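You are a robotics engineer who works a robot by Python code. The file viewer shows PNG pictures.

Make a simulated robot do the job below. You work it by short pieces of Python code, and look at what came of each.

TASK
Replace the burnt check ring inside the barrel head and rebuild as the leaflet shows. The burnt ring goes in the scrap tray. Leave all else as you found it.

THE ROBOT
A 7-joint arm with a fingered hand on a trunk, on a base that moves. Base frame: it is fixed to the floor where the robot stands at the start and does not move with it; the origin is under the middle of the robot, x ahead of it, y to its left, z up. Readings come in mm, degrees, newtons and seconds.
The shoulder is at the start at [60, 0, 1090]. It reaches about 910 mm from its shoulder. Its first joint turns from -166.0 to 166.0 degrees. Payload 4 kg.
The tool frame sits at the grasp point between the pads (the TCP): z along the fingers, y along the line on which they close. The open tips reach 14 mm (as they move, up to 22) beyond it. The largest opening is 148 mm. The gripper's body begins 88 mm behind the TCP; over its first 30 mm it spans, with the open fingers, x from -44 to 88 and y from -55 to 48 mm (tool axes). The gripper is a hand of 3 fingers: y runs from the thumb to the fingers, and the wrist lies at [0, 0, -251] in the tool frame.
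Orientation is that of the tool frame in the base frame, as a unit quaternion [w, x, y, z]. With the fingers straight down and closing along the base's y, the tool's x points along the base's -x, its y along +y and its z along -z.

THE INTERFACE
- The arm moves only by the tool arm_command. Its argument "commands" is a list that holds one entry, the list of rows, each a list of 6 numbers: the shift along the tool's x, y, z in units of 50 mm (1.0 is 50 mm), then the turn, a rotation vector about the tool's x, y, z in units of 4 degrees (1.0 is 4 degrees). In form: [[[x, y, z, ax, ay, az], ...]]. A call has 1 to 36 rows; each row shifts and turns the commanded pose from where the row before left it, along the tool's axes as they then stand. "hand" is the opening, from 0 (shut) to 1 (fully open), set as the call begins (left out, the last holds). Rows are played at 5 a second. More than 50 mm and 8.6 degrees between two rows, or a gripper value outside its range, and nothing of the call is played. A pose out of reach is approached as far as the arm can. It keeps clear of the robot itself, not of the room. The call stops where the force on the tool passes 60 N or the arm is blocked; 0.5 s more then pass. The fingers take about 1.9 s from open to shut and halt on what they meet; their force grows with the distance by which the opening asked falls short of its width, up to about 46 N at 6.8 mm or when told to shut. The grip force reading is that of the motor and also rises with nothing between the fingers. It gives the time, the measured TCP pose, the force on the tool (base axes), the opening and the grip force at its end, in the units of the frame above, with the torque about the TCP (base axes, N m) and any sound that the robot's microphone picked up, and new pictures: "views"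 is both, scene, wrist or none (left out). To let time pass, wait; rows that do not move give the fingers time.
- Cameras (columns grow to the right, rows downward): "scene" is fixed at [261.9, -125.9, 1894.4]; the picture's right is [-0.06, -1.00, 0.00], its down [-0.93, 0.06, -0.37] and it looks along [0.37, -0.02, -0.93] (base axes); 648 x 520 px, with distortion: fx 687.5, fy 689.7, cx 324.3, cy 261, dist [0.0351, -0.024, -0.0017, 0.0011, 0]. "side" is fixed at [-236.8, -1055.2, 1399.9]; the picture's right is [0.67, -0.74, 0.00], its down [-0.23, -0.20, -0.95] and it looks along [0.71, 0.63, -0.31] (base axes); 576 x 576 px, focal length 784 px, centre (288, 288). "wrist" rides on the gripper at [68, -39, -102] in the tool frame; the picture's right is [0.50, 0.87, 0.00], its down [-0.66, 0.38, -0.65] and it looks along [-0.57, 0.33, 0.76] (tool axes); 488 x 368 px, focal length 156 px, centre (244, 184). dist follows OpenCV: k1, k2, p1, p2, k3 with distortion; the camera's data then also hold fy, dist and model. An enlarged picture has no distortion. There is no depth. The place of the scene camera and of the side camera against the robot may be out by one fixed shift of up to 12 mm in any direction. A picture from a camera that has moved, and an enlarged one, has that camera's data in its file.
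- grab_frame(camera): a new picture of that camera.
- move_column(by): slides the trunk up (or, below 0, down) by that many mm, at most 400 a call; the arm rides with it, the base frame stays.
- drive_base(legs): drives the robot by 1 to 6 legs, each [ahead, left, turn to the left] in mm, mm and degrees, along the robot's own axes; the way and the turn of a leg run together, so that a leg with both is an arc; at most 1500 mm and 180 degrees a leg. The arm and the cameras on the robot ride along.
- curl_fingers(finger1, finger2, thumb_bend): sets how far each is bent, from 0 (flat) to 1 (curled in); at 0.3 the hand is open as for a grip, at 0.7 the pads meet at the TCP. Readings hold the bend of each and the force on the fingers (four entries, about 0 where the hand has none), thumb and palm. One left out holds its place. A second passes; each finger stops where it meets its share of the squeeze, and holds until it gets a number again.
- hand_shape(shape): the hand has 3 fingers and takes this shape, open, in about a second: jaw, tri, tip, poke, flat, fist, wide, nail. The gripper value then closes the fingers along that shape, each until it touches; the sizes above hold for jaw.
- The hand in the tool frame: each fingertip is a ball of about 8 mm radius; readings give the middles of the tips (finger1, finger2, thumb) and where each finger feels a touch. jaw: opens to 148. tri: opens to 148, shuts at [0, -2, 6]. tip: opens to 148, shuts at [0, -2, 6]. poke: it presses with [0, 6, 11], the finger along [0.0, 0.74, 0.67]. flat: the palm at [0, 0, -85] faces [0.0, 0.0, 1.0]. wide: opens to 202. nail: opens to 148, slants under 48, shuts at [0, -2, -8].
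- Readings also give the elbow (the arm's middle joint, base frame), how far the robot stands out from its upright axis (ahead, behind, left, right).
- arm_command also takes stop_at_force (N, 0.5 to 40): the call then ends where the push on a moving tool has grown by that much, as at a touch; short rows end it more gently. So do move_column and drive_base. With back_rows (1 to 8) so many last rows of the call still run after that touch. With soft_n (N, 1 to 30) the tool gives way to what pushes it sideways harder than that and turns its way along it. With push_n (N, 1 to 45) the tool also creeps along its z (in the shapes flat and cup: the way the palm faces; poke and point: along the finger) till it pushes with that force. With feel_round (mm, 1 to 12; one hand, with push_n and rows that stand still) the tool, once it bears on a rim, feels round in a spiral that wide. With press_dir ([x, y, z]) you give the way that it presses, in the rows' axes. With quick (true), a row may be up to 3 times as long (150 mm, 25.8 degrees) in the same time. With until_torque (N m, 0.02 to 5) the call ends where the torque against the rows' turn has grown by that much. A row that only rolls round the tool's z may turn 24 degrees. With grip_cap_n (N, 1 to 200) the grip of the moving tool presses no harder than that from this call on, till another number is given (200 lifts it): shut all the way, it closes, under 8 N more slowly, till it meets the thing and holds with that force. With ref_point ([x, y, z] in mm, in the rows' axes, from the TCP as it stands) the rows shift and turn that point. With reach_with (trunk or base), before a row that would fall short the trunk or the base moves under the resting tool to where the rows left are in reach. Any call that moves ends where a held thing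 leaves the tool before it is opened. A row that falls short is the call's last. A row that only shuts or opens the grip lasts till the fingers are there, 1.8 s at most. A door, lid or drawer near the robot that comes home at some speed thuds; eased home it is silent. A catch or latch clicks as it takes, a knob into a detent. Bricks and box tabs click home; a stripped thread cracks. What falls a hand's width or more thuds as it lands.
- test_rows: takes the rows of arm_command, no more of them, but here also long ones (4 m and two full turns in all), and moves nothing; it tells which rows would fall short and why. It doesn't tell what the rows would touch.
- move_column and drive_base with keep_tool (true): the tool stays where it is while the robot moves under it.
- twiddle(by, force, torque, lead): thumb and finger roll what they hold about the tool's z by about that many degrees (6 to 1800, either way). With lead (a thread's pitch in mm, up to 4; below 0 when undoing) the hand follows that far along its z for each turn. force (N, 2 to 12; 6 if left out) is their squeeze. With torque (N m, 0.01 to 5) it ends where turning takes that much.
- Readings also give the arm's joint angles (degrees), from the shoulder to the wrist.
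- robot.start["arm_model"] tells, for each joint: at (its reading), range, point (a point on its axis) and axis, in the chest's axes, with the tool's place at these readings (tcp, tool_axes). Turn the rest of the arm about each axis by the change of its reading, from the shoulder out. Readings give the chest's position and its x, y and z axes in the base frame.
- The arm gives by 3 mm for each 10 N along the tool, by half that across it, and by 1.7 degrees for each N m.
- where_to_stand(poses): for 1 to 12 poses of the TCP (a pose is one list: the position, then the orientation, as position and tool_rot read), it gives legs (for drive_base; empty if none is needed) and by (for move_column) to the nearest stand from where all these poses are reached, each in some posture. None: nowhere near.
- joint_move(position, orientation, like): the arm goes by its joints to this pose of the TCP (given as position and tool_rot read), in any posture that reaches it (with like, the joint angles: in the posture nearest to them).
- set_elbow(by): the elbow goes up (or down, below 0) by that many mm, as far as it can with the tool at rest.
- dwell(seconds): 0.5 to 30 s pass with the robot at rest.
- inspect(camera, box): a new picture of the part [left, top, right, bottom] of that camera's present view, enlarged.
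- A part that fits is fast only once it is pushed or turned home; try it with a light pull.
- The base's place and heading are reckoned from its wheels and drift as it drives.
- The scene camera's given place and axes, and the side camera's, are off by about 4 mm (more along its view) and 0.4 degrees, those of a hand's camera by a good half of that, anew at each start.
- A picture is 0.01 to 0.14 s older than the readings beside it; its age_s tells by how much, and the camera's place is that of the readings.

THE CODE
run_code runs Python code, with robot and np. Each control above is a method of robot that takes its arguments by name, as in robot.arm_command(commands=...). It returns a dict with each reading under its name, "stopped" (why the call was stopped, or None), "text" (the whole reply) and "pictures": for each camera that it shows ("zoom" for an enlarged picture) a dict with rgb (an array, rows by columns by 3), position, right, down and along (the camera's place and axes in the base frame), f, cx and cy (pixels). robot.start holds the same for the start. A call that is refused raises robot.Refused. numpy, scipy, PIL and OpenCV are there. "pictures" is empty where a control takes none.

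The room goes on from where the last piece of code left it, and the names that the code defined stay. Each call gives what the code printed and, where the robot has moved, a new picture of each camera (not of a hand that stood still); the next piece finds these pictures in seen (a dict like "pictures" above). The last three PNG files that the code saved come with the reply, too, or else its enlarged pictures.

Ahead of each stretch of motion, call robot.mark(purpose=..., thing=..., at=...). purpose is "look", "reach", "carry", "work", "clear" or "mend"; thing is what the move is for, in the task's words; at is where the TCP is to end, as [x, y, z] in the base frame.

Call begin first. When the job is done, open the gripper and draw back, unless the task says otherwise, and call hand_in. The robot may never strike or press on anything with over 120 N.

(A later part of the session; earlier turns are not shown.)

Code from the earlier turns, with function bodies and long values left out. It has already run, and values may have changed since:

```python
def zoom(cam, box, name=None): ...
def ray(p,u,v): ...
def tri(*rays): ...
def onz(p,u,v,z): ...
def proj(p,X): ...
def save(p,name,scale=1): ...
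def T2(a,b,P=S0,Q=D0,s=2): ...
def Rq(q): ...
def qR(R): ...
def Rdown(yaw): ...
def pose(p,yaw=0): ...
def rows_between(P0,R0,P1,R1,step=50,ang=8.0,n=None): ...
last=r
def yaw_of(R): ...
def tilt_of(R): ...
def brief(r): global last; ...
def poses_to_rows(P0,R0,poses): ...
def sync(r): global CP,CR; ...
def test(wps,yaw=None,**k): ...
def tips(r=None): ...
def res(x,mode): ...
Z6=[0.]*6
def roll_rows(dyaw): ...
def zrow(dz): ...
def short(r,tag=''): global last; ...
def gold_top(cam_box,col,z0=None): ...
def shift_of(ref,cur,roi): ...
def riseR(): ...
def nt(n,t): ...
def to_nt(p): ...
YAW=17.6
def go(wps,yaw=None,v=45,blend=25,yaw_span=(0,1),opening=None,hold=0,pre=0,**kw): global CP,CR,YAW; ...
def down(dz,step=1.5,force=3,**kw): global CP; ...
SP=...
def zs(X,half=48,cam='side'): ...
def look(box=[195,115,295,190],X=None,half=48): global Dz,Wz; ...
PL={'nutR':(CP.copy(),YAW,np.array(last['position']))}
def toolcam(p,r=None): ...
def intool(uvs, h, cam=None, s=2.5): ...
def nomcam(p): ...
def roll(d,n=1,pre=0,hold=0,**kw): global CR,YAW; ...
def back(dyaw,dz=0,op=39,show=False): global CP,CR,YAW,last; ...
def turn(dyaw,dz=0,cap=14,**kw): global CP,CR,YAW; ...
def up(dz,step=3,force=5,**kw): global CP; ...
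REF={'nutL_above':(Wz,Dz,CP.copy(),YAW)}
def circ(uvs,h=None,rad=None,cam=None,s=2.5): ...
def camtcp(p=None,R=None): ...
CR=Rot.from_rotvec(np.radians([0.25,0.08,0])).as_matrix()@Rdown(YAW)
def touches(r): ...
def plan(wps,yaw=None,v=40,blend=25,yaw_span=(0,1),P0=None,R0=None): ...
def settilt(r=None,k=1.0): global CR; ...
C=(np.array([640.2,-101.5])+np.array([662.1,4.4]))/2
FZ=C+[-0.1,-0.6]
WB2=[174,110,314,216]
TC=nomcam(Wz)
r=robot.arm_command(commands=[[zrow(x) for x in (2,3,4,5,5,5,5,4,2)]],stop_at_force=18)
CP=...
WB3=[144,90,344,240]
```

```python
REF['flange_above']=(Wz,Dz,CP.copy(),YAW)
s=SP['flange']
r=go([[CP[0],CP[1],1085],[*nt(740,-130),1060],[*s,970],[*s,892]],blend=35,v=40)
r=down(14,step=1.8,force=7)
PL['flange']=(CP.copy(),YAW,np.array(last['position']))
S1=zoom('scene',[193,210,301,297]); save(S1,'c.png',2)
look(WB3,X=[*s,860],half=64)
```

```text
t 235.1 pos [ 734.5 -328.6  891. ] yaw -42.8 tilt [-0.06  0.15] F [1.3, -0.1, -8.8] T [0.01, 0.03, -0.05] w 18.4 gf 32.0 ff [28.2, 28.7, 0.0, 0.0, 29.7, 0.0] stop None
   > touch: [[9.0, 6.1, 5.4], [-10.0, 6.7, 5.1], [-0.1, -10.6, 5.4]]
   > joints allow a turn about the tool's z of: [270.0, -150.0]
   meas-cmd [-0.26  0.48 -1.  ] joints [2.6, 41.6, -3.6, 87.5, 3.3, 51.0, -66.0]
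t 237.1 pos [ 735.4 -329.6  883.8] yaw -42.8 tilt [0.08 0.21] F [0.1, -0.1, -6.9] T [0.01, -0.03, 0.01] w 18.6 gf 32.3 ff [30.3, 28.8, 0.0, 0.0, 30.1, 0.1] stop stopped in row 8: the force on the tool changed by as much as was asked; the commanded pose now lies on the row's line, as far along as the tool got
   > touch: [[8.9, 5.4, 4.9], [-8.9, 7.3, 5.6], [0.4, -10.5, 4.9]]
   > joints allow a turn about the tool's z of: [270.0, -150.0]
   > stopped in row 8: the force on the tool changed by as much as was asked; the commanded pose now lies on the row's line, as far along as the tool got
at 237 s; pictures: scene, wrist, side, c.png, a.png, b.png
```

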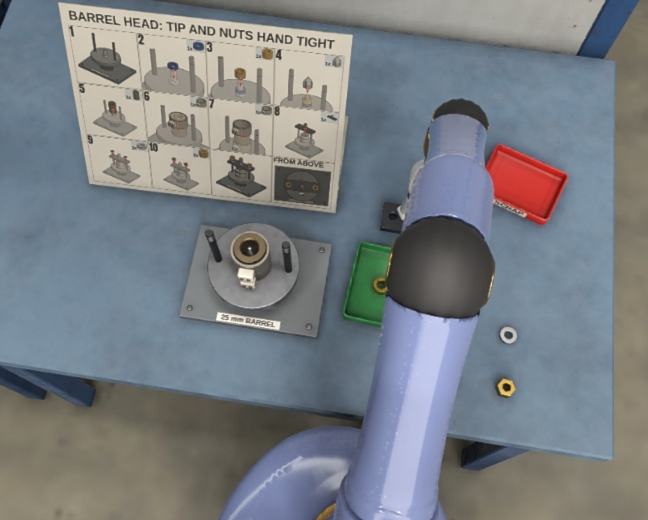

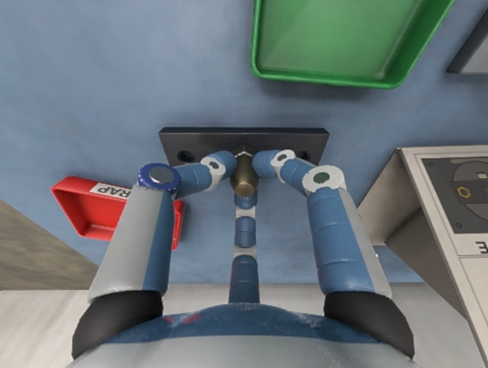

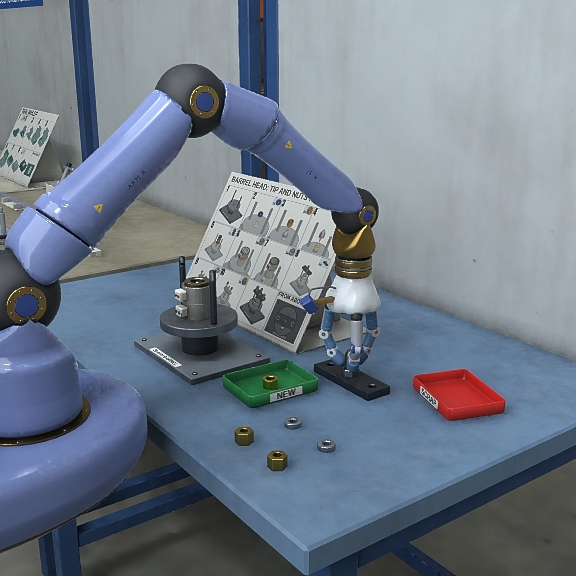

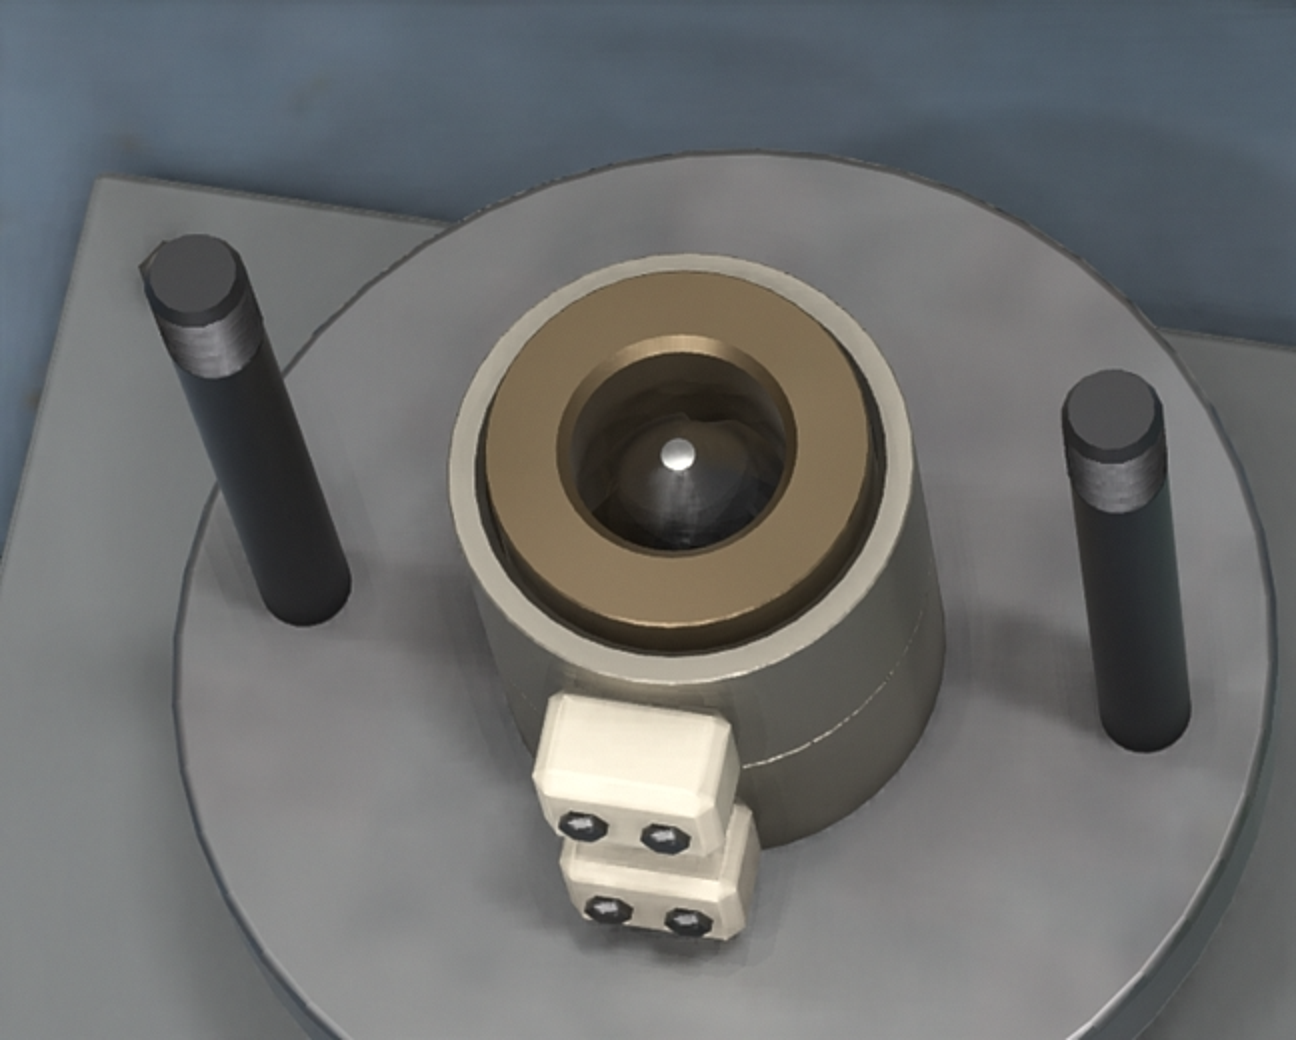

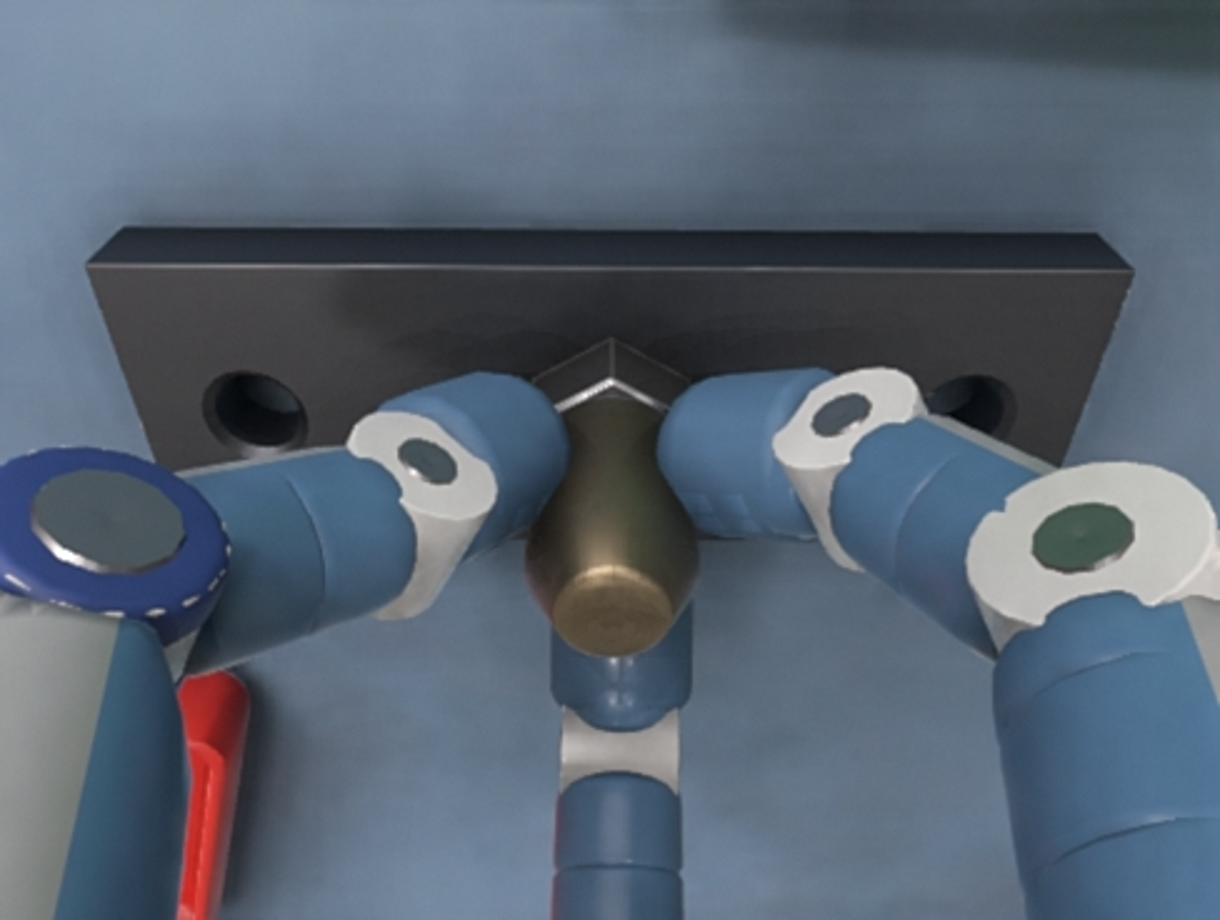

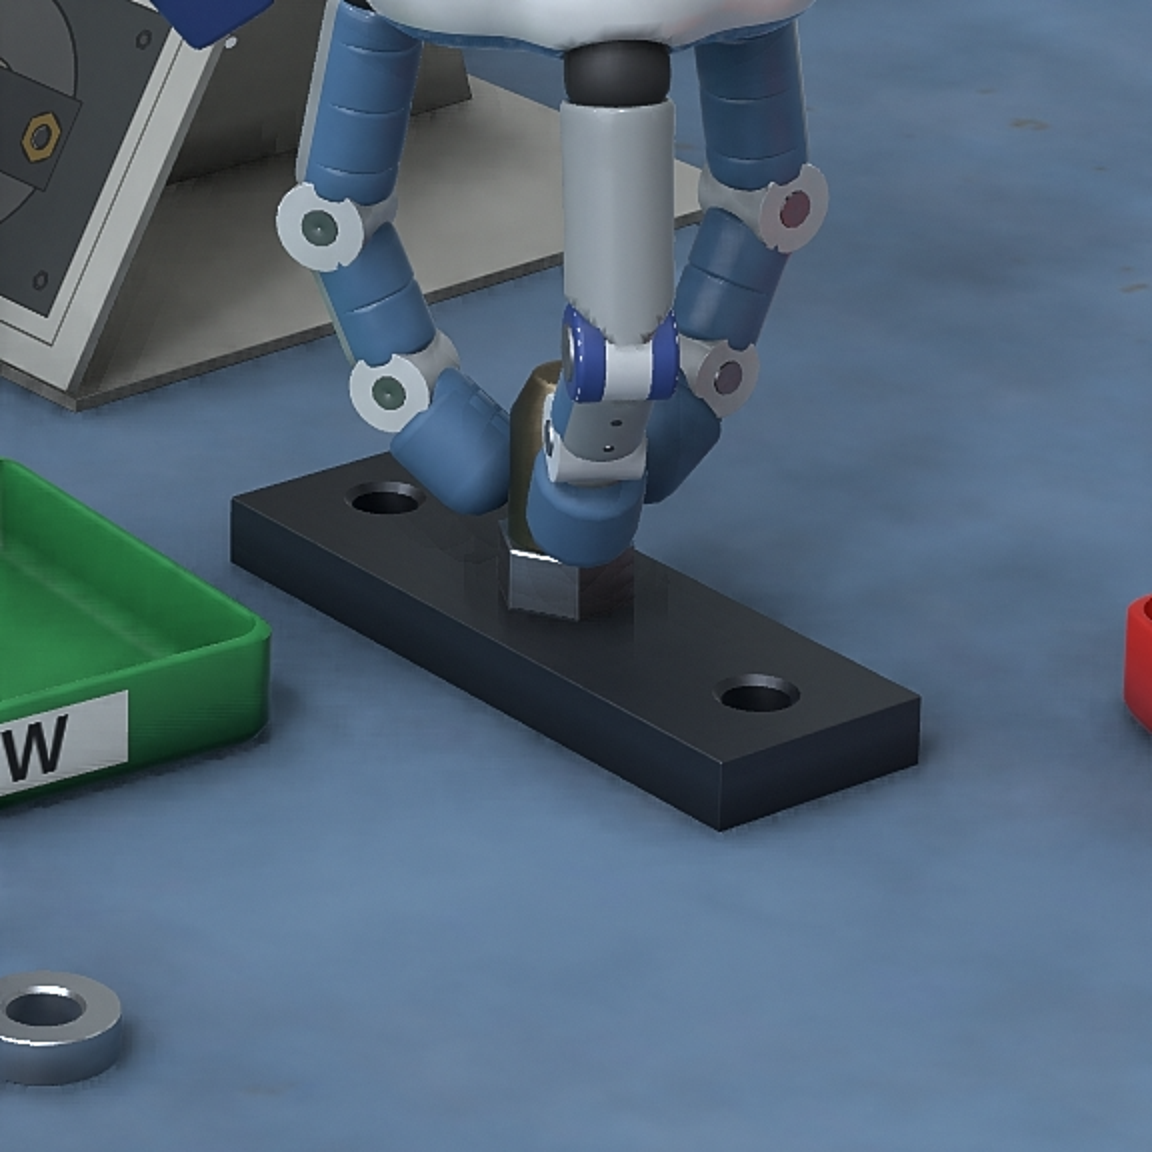

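```python
CP=np.array([735.0,-329.2,884.6]); PL['flange']=(CP.copy(),YAW,PL['flange'][2])
C=np.array([651.1,-48.7])
robot.mark(purpose='reach',thing='upper heater band',at=[*C,970])
r=go([[CP[0],CP[1],960],[*nt(690,-20),1060],[*C,1060],[*C,970]],-42.6,opening=74,pre=1,blend=35,v=45)
look(WB3,X=[*C,965])
```

```text
t 242.1 pos [651.5 -49.  969.2] yaw -42.8 tilt [0.04 0.11] F [0.3, -0.8, 0.0] T [0.01, -0.03, -0.01] w 74.0 gf 0.1 ff [0.1, 0.1, 0.0, 0.0, 0.0, 0.0] stop None
   > joints allow a turn about the tool's z of: [250.0, -190.0]
   meas-cmd [ 0.4 -0.3 -0.8] joints [-24.3, 22.3, 5.4, 105.2, -2.5, 52.5, -27.8]
at 242 s; pictures: scene, wrist, side, a.png, b.png
```

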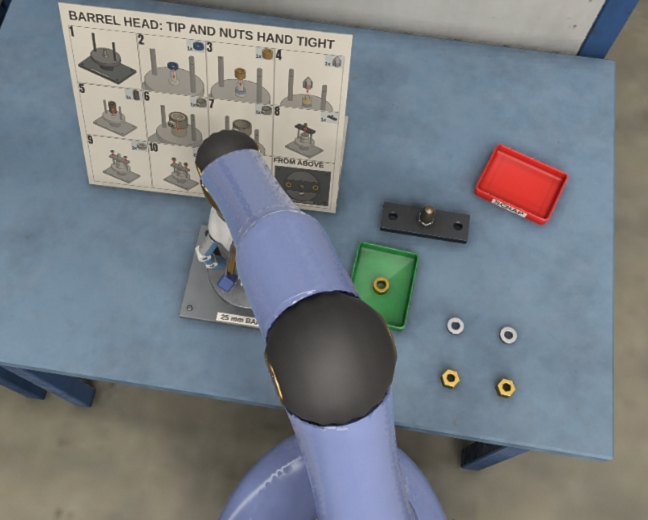

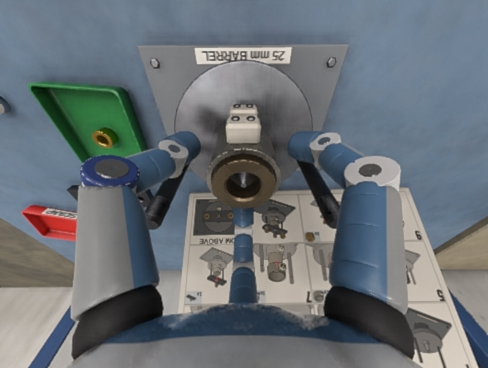

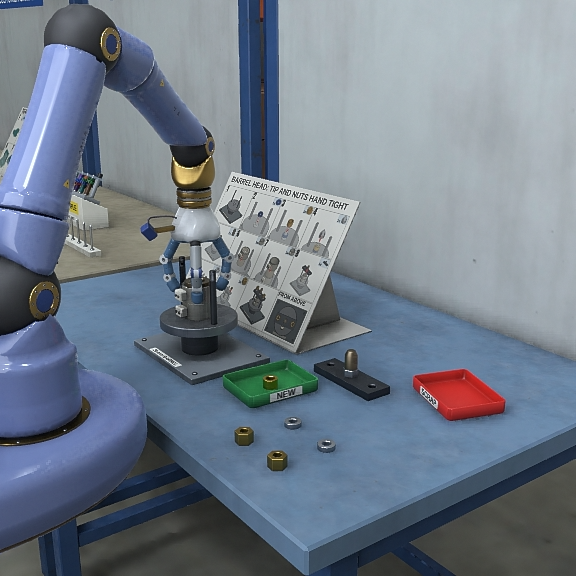

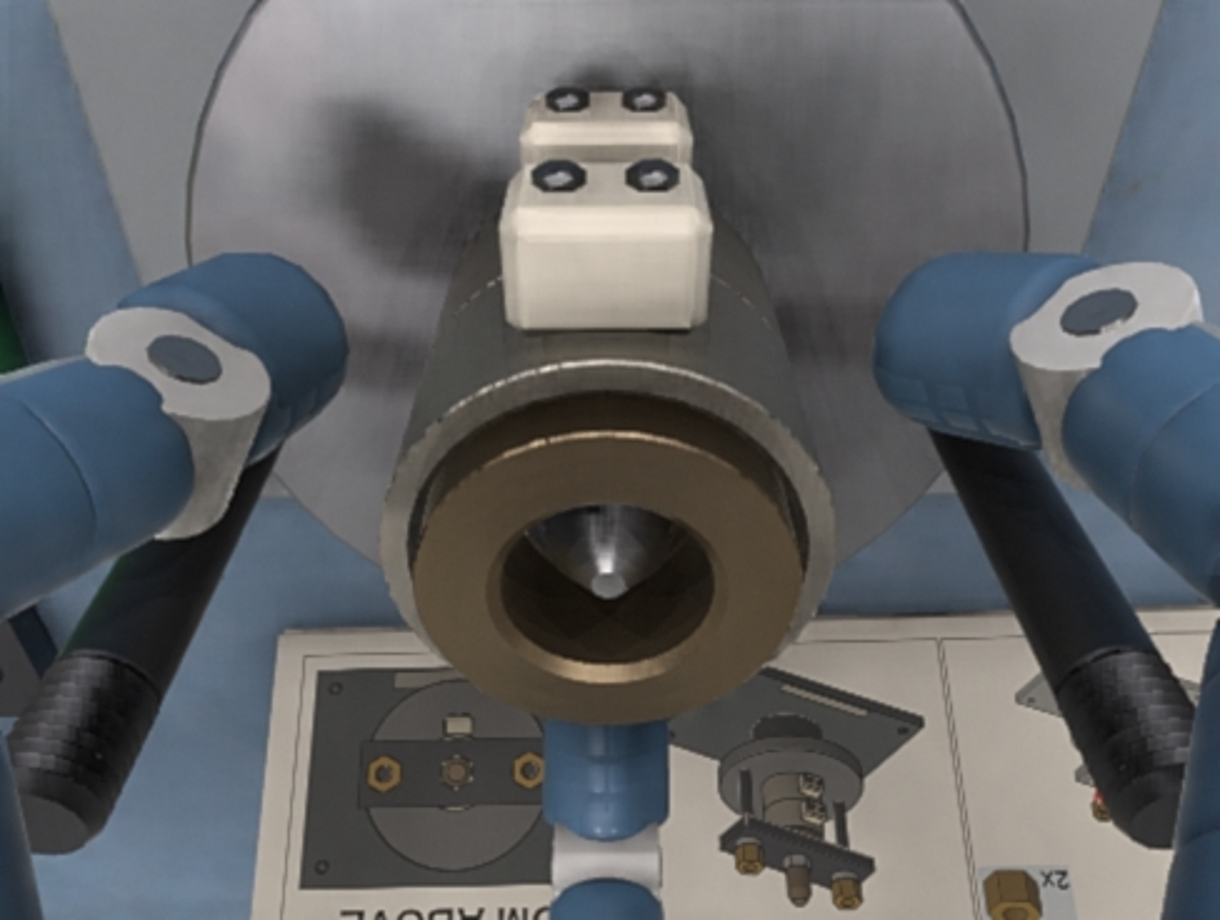

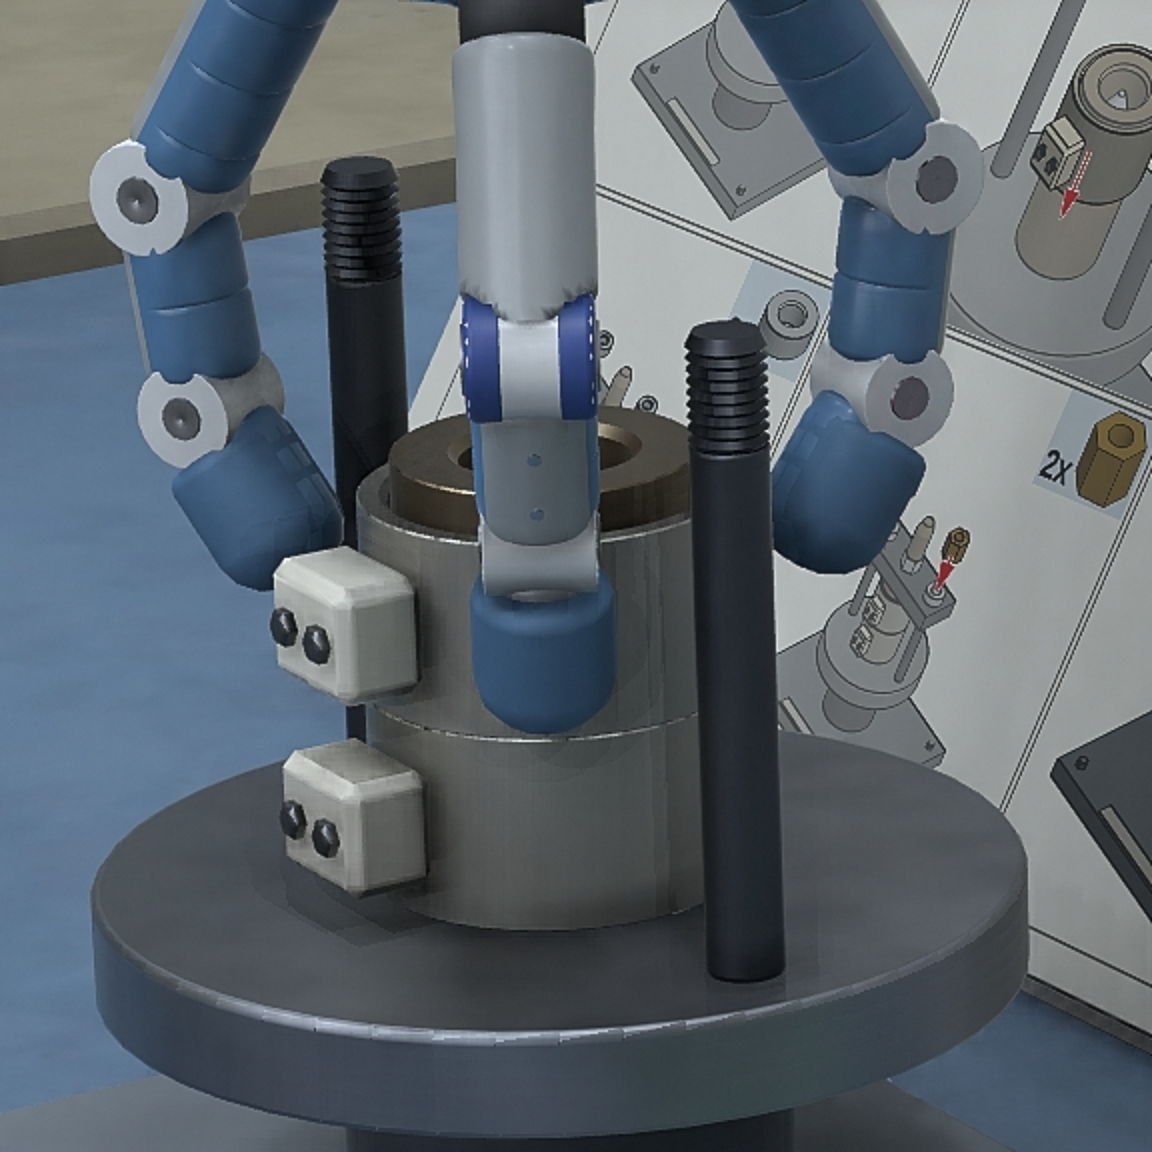

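```python
TC=nomcam(Wz)
bp=[(412,580),(803,580),(606,431),(608,724)]
for h in (13,14,15,16): circ(bp,h=h)
print(camtcp())
a,b=onz(S1,486/2,447/2,984),onz(S1,869/2,447/2,984); print('barrel OD',np.linalg.norm(a-b))
a,b=onz(S1,447/2,467/2,977),onz(S1,915/2,467/2,977); print('band OD',np.linalg.norm(a-b))
a,b=onz(S1,475/2,467/2,977),onz(S1,887/2,467/2,977); print('band ID',np.linalg.norm(a-b))
```

```text
tool xy [-1.78  0.7 ] rad 24.25 base offset [ 1.79 -0.69] rms 0.00
tool xy [-1.    0.26] rad 23.97 base offset [ 0.91 -0.49] rms 0.00
tool xy [-0.22 -0.19] rad 23.70 base offset [ 0.03 -0.29] rms 0.00
tool xy [ 0.57 -0.64] rad 23.43 base offset [-0.85 -0.09] rms 0.00
[652.76 -48.25 967.7 ]
barrel OD 45.86497983245202
band OD 56.42028967443507
band ID 49.669143901425734
at 242 s; pictures: none, as the robot has not moved
```

```python
robot.mark(purpose='carry',thing='upper heater band',at=[*SP['band1'],863])
r=robot.arm_command(commands=[[Z6]],hand=0.15,grip_cap_n=15); brief(r)
REF['band1_seated']=(zoom('wrist',WB3),None,CP.copy(),YAW)
r=robot.arm_command(commands=[[zrow(x) for x in (3,5,7,8,8,7,4)]]); brief(r)
if not r['stopped']: CP=CP+[0,0,42]
look(WB3,X=[*C,990])
```

```text
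t 243.2 pos [651.6 -49.  969. ] yaw -42.8 tilt [0.04 0.11] F [-0.1, 0.0, -0.4] T [0.01, -0.05, 0.02] w 50.7 gf 15.1 ff [12.3, 11.9, 0.0, 0.1, 12.1, 0.0] stop None
   > mean force: [-0.31, -0.18, 0.39]
   > touch: [[25.4, 13.7, 4.9], [-23.7, 14.9, 6.1], [-0.8, -27.2, 6.4]]
   > joints allow a turn about the tool's z of: [250.0, -190.0]
t 245.1 pos [ 651.5  -49.3 1012.2] yaw -42.8 tilt [0.08 0.21] F [0.5, 0.2, -1.1] T [-0.01, 0.0, 0.01] w 50.8 gf 14.3 ff [12.9, 12.6, 0.0, 0.0, 12.6, 0.1] stop None
   > touch: [[24.8, 14.2, 5.4], [-24.3, 14.7, 4.5], [-0.8, -26.5, 5.8]]
   > joints allow a turn about the tool's z of: [250.0, -190.0]
at 245 s; pictures: scene, wrist, side, a.png, b.png
```

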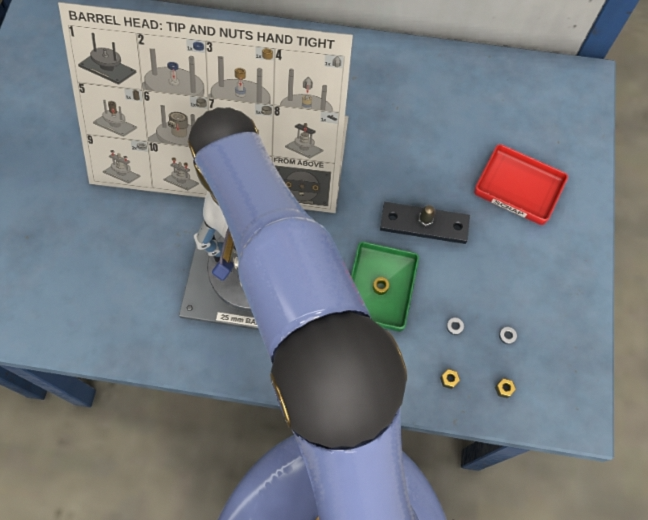

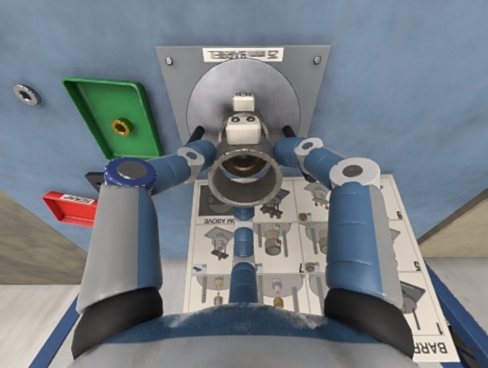

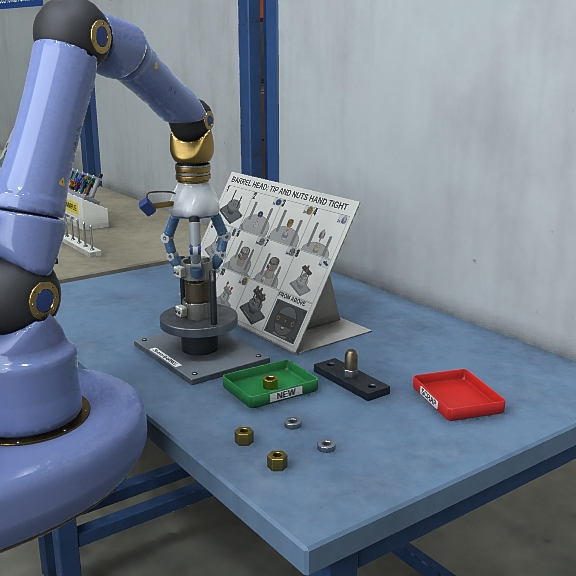

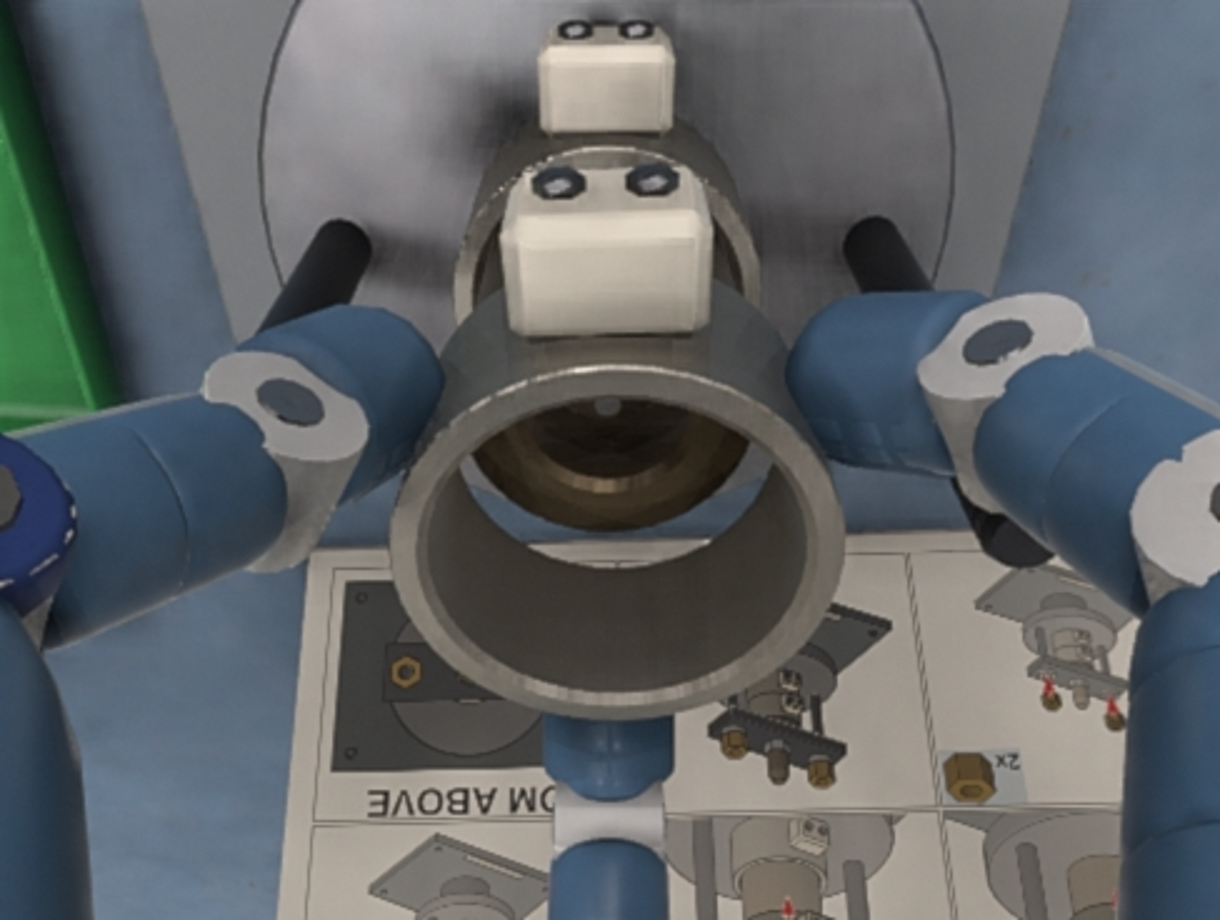

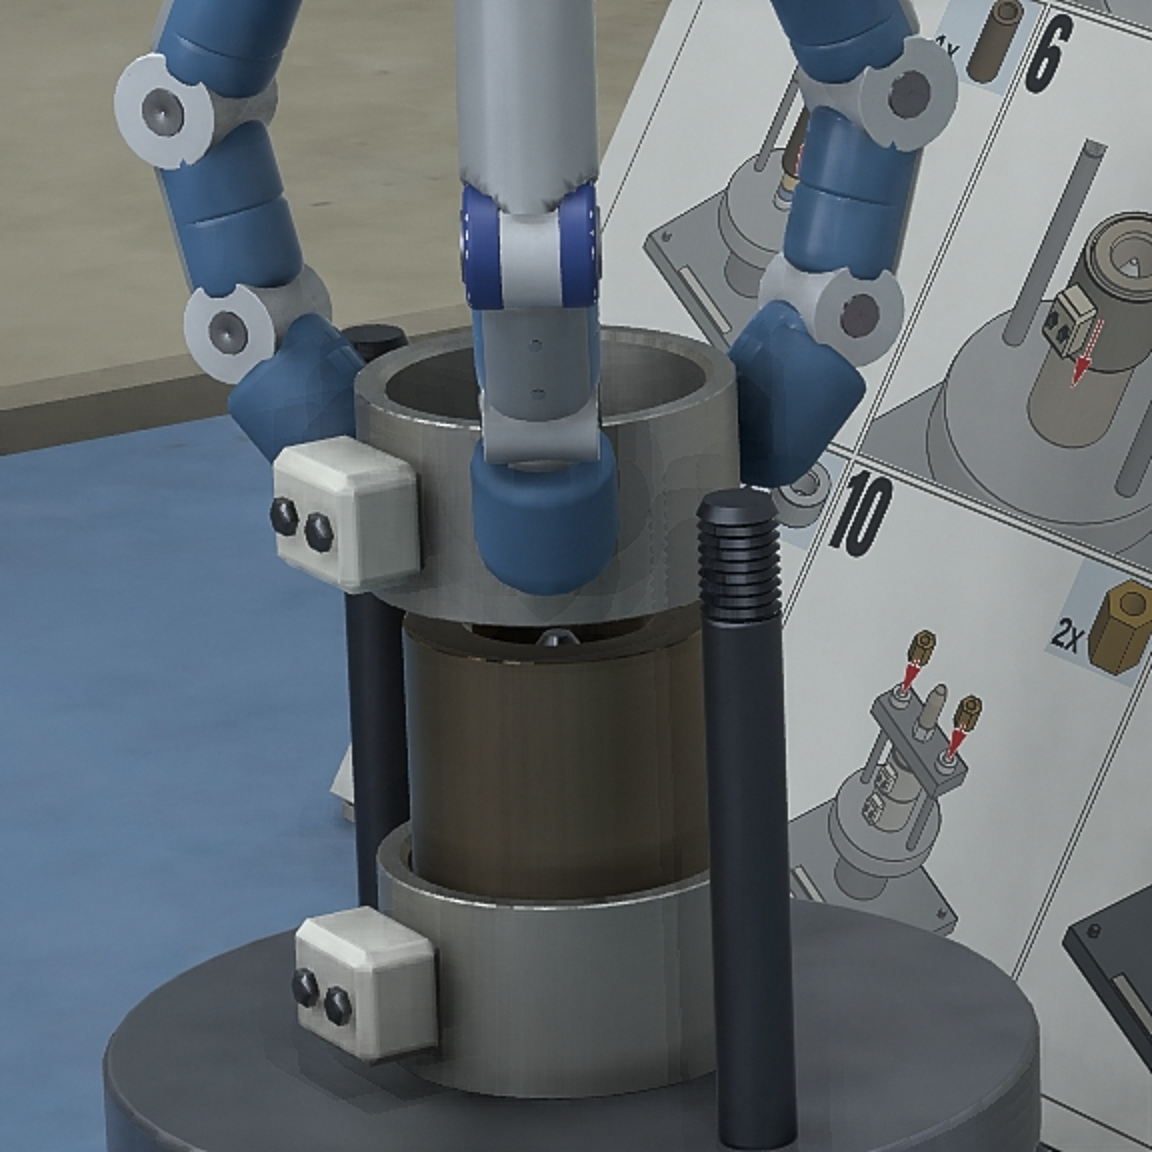

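```python
REF['band1_above']=(Wz,Dz,CP.copy(),YAW)
def setdown(name,zt,via,force=2.5,v=45,yaw=None,lift=1068,zs_=940,**k):
    s=SP[name]
    r=go([[CP[0],CP[1],lift]]+via+[[*s,zs_],[*s,zt+5]],yaw,blend=30,v=v,**k)
    if r['stopped']: return r
    r=down(10,step=1.6,force=force)
    PL[name]=(CP.copy(),YAW,np.array(last['position'])); return r
r=setdown('band1',862,[[560,-230,1050]])
look(WB3)
```

```text
t 249.3 pos [ 445.3 -513.1  866.1] yaw -42.8 tilt [-0.11  0.04] F [-0.4, 0.3, -1.1] T [-0.01, 0.04, -0.01] w 50.2 gf 15.1 ff [13.3, 14.5, 0.0, 0.1, 12.4, 0.1] stop None
   > touch: [[24.1, 14.9, 4.1], [-24.2, 14.7, 4.7], [-0.8, -26.3, 5.9]]
   > joints allow a turn about the tool's z of: [330.0, -120.0]
   meas-cmd [-0.91 -1.29 -0.9 ] joints [28.2, 29.6, -20.5, 119.4, 17.9, 34.0, -119.9]
t 250.8 pos [ 446.3 -510.9  863.5] yaw -42.8 tilt [-0.11  0.04] F [0.7, -0.4, -0.1] T [0.02, -0.01, 0.03] w 49.8 gf 15.0 ff [13.5, 14.5, 0.0, 0.0, 12.0, 0.0] stop stopped in row 5: the force on the tool changed by as much as was asked; the commanded pose now lies on the row's line, as far along as the tool got
   > touch: [[24.1, 14.9, 5.4], [-25.4, 15.6, 5.9], [-1.3, -26.6, 6.2]]
   > joints allow a turn about the tool's z of: [330.0, -120.0]
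   > stopped in row 5: the force on the tool changed by as much as was asked; the commanded pose now lies on the row's line, as far along as the tool got
at 251 s; pictures: scene, wrist, side, a.png, b.png
```

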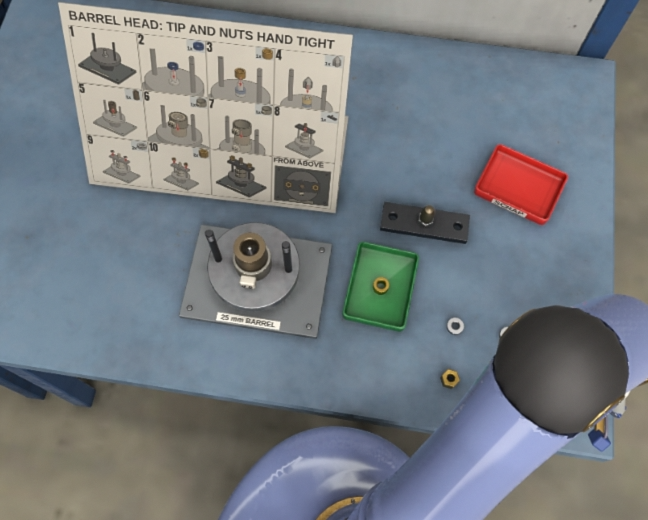

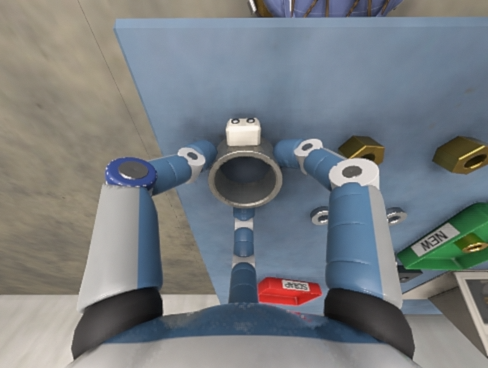

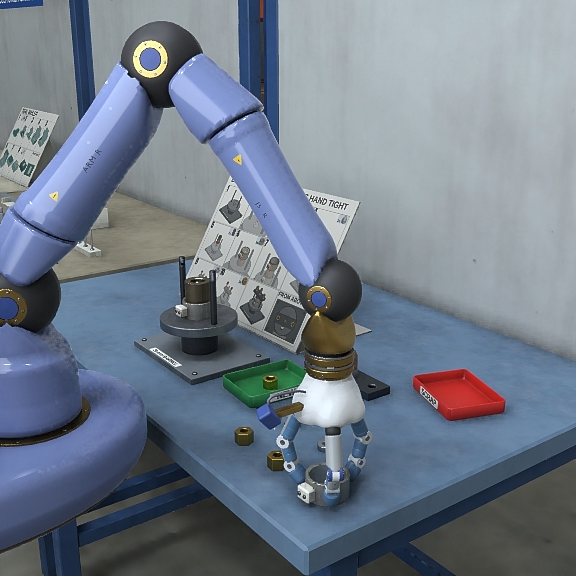

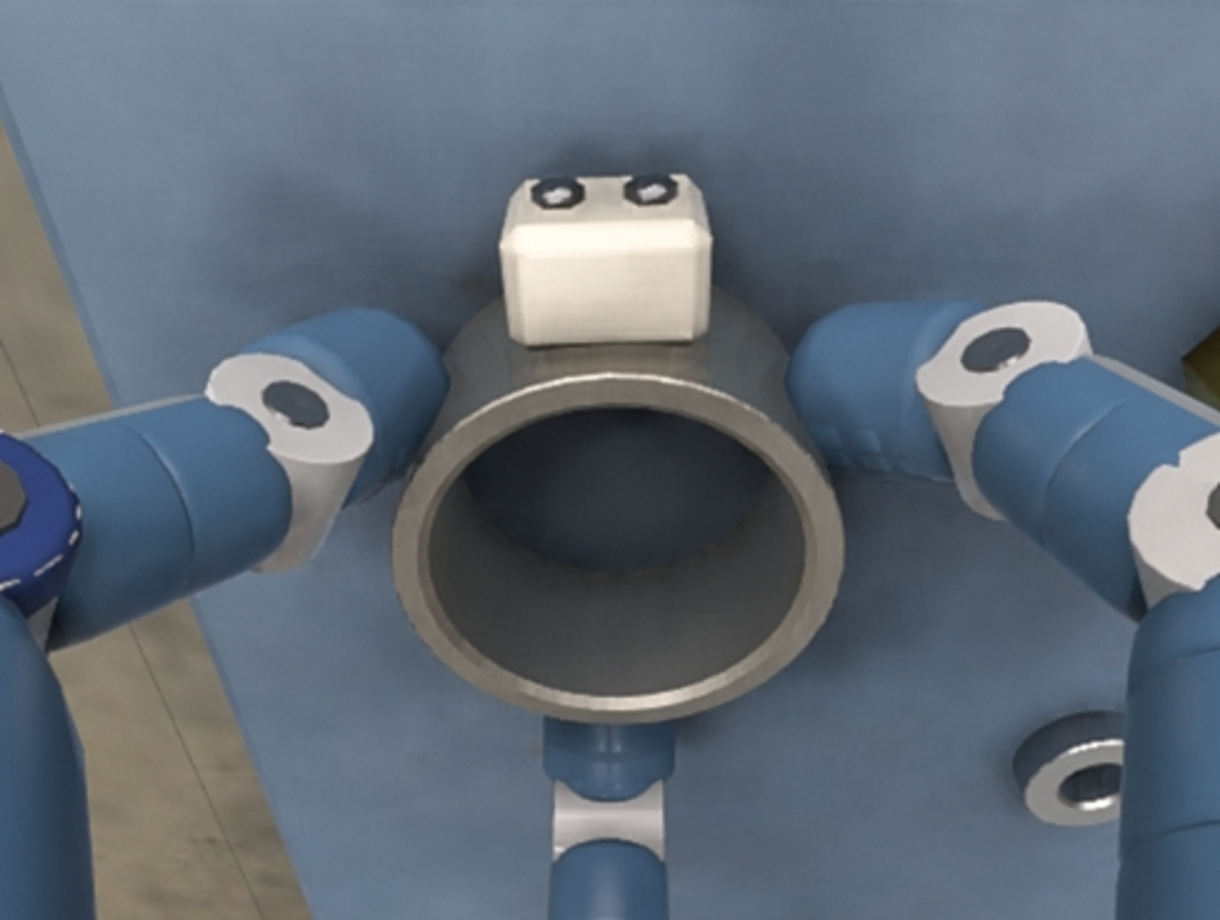

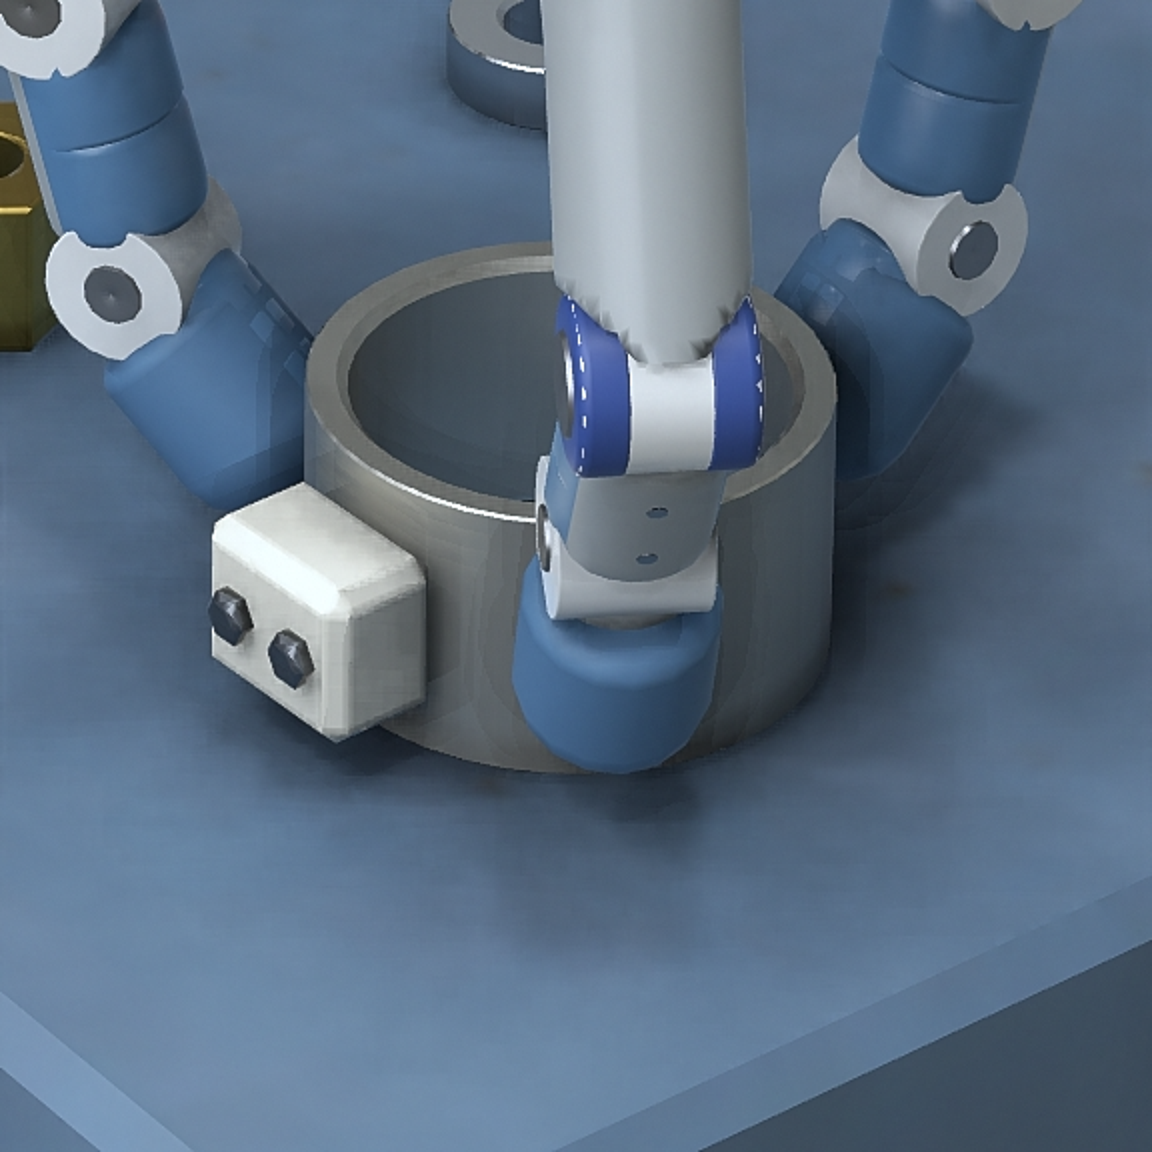

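```python
CP[2]=862.8; PL['band1']=(CP.copy(),YAW,PL['band1'][2])
robot.mark(purpose='reach',thing='lower heater band',at=[*C,940])
r=go([[CP[0],CP[1],935],[590,-160,1060],[*C,1060],[*C,940]],-42.6,opening=73,pre=1,blend=35,v=48)
look(WB3,X=[*C,950])
TC=nomcam(Wz)
```

```text
t 256.3 pos [650.6 -45.9 940.8] yaw -42.8 tilt [-0.11  0.04] F [0.1, -0.4, -0.5] T [0.01, 0.0, 0.0] w 72.7 gf 0.0 ff [0.0, 0.1, 0.1, 0.1, 0.0, 0.1] stop None
   > joints allow a turn about the tool's z of: [250.0, -190.0]
   meas-cmd [-0.5  2.8  0.8] joints [-26.6, 25.1, 3.0, 106.6, -1.7, 48.5, -28.2]
at 256 s; pictures: scene, wrist, side, a.png, b.png
```

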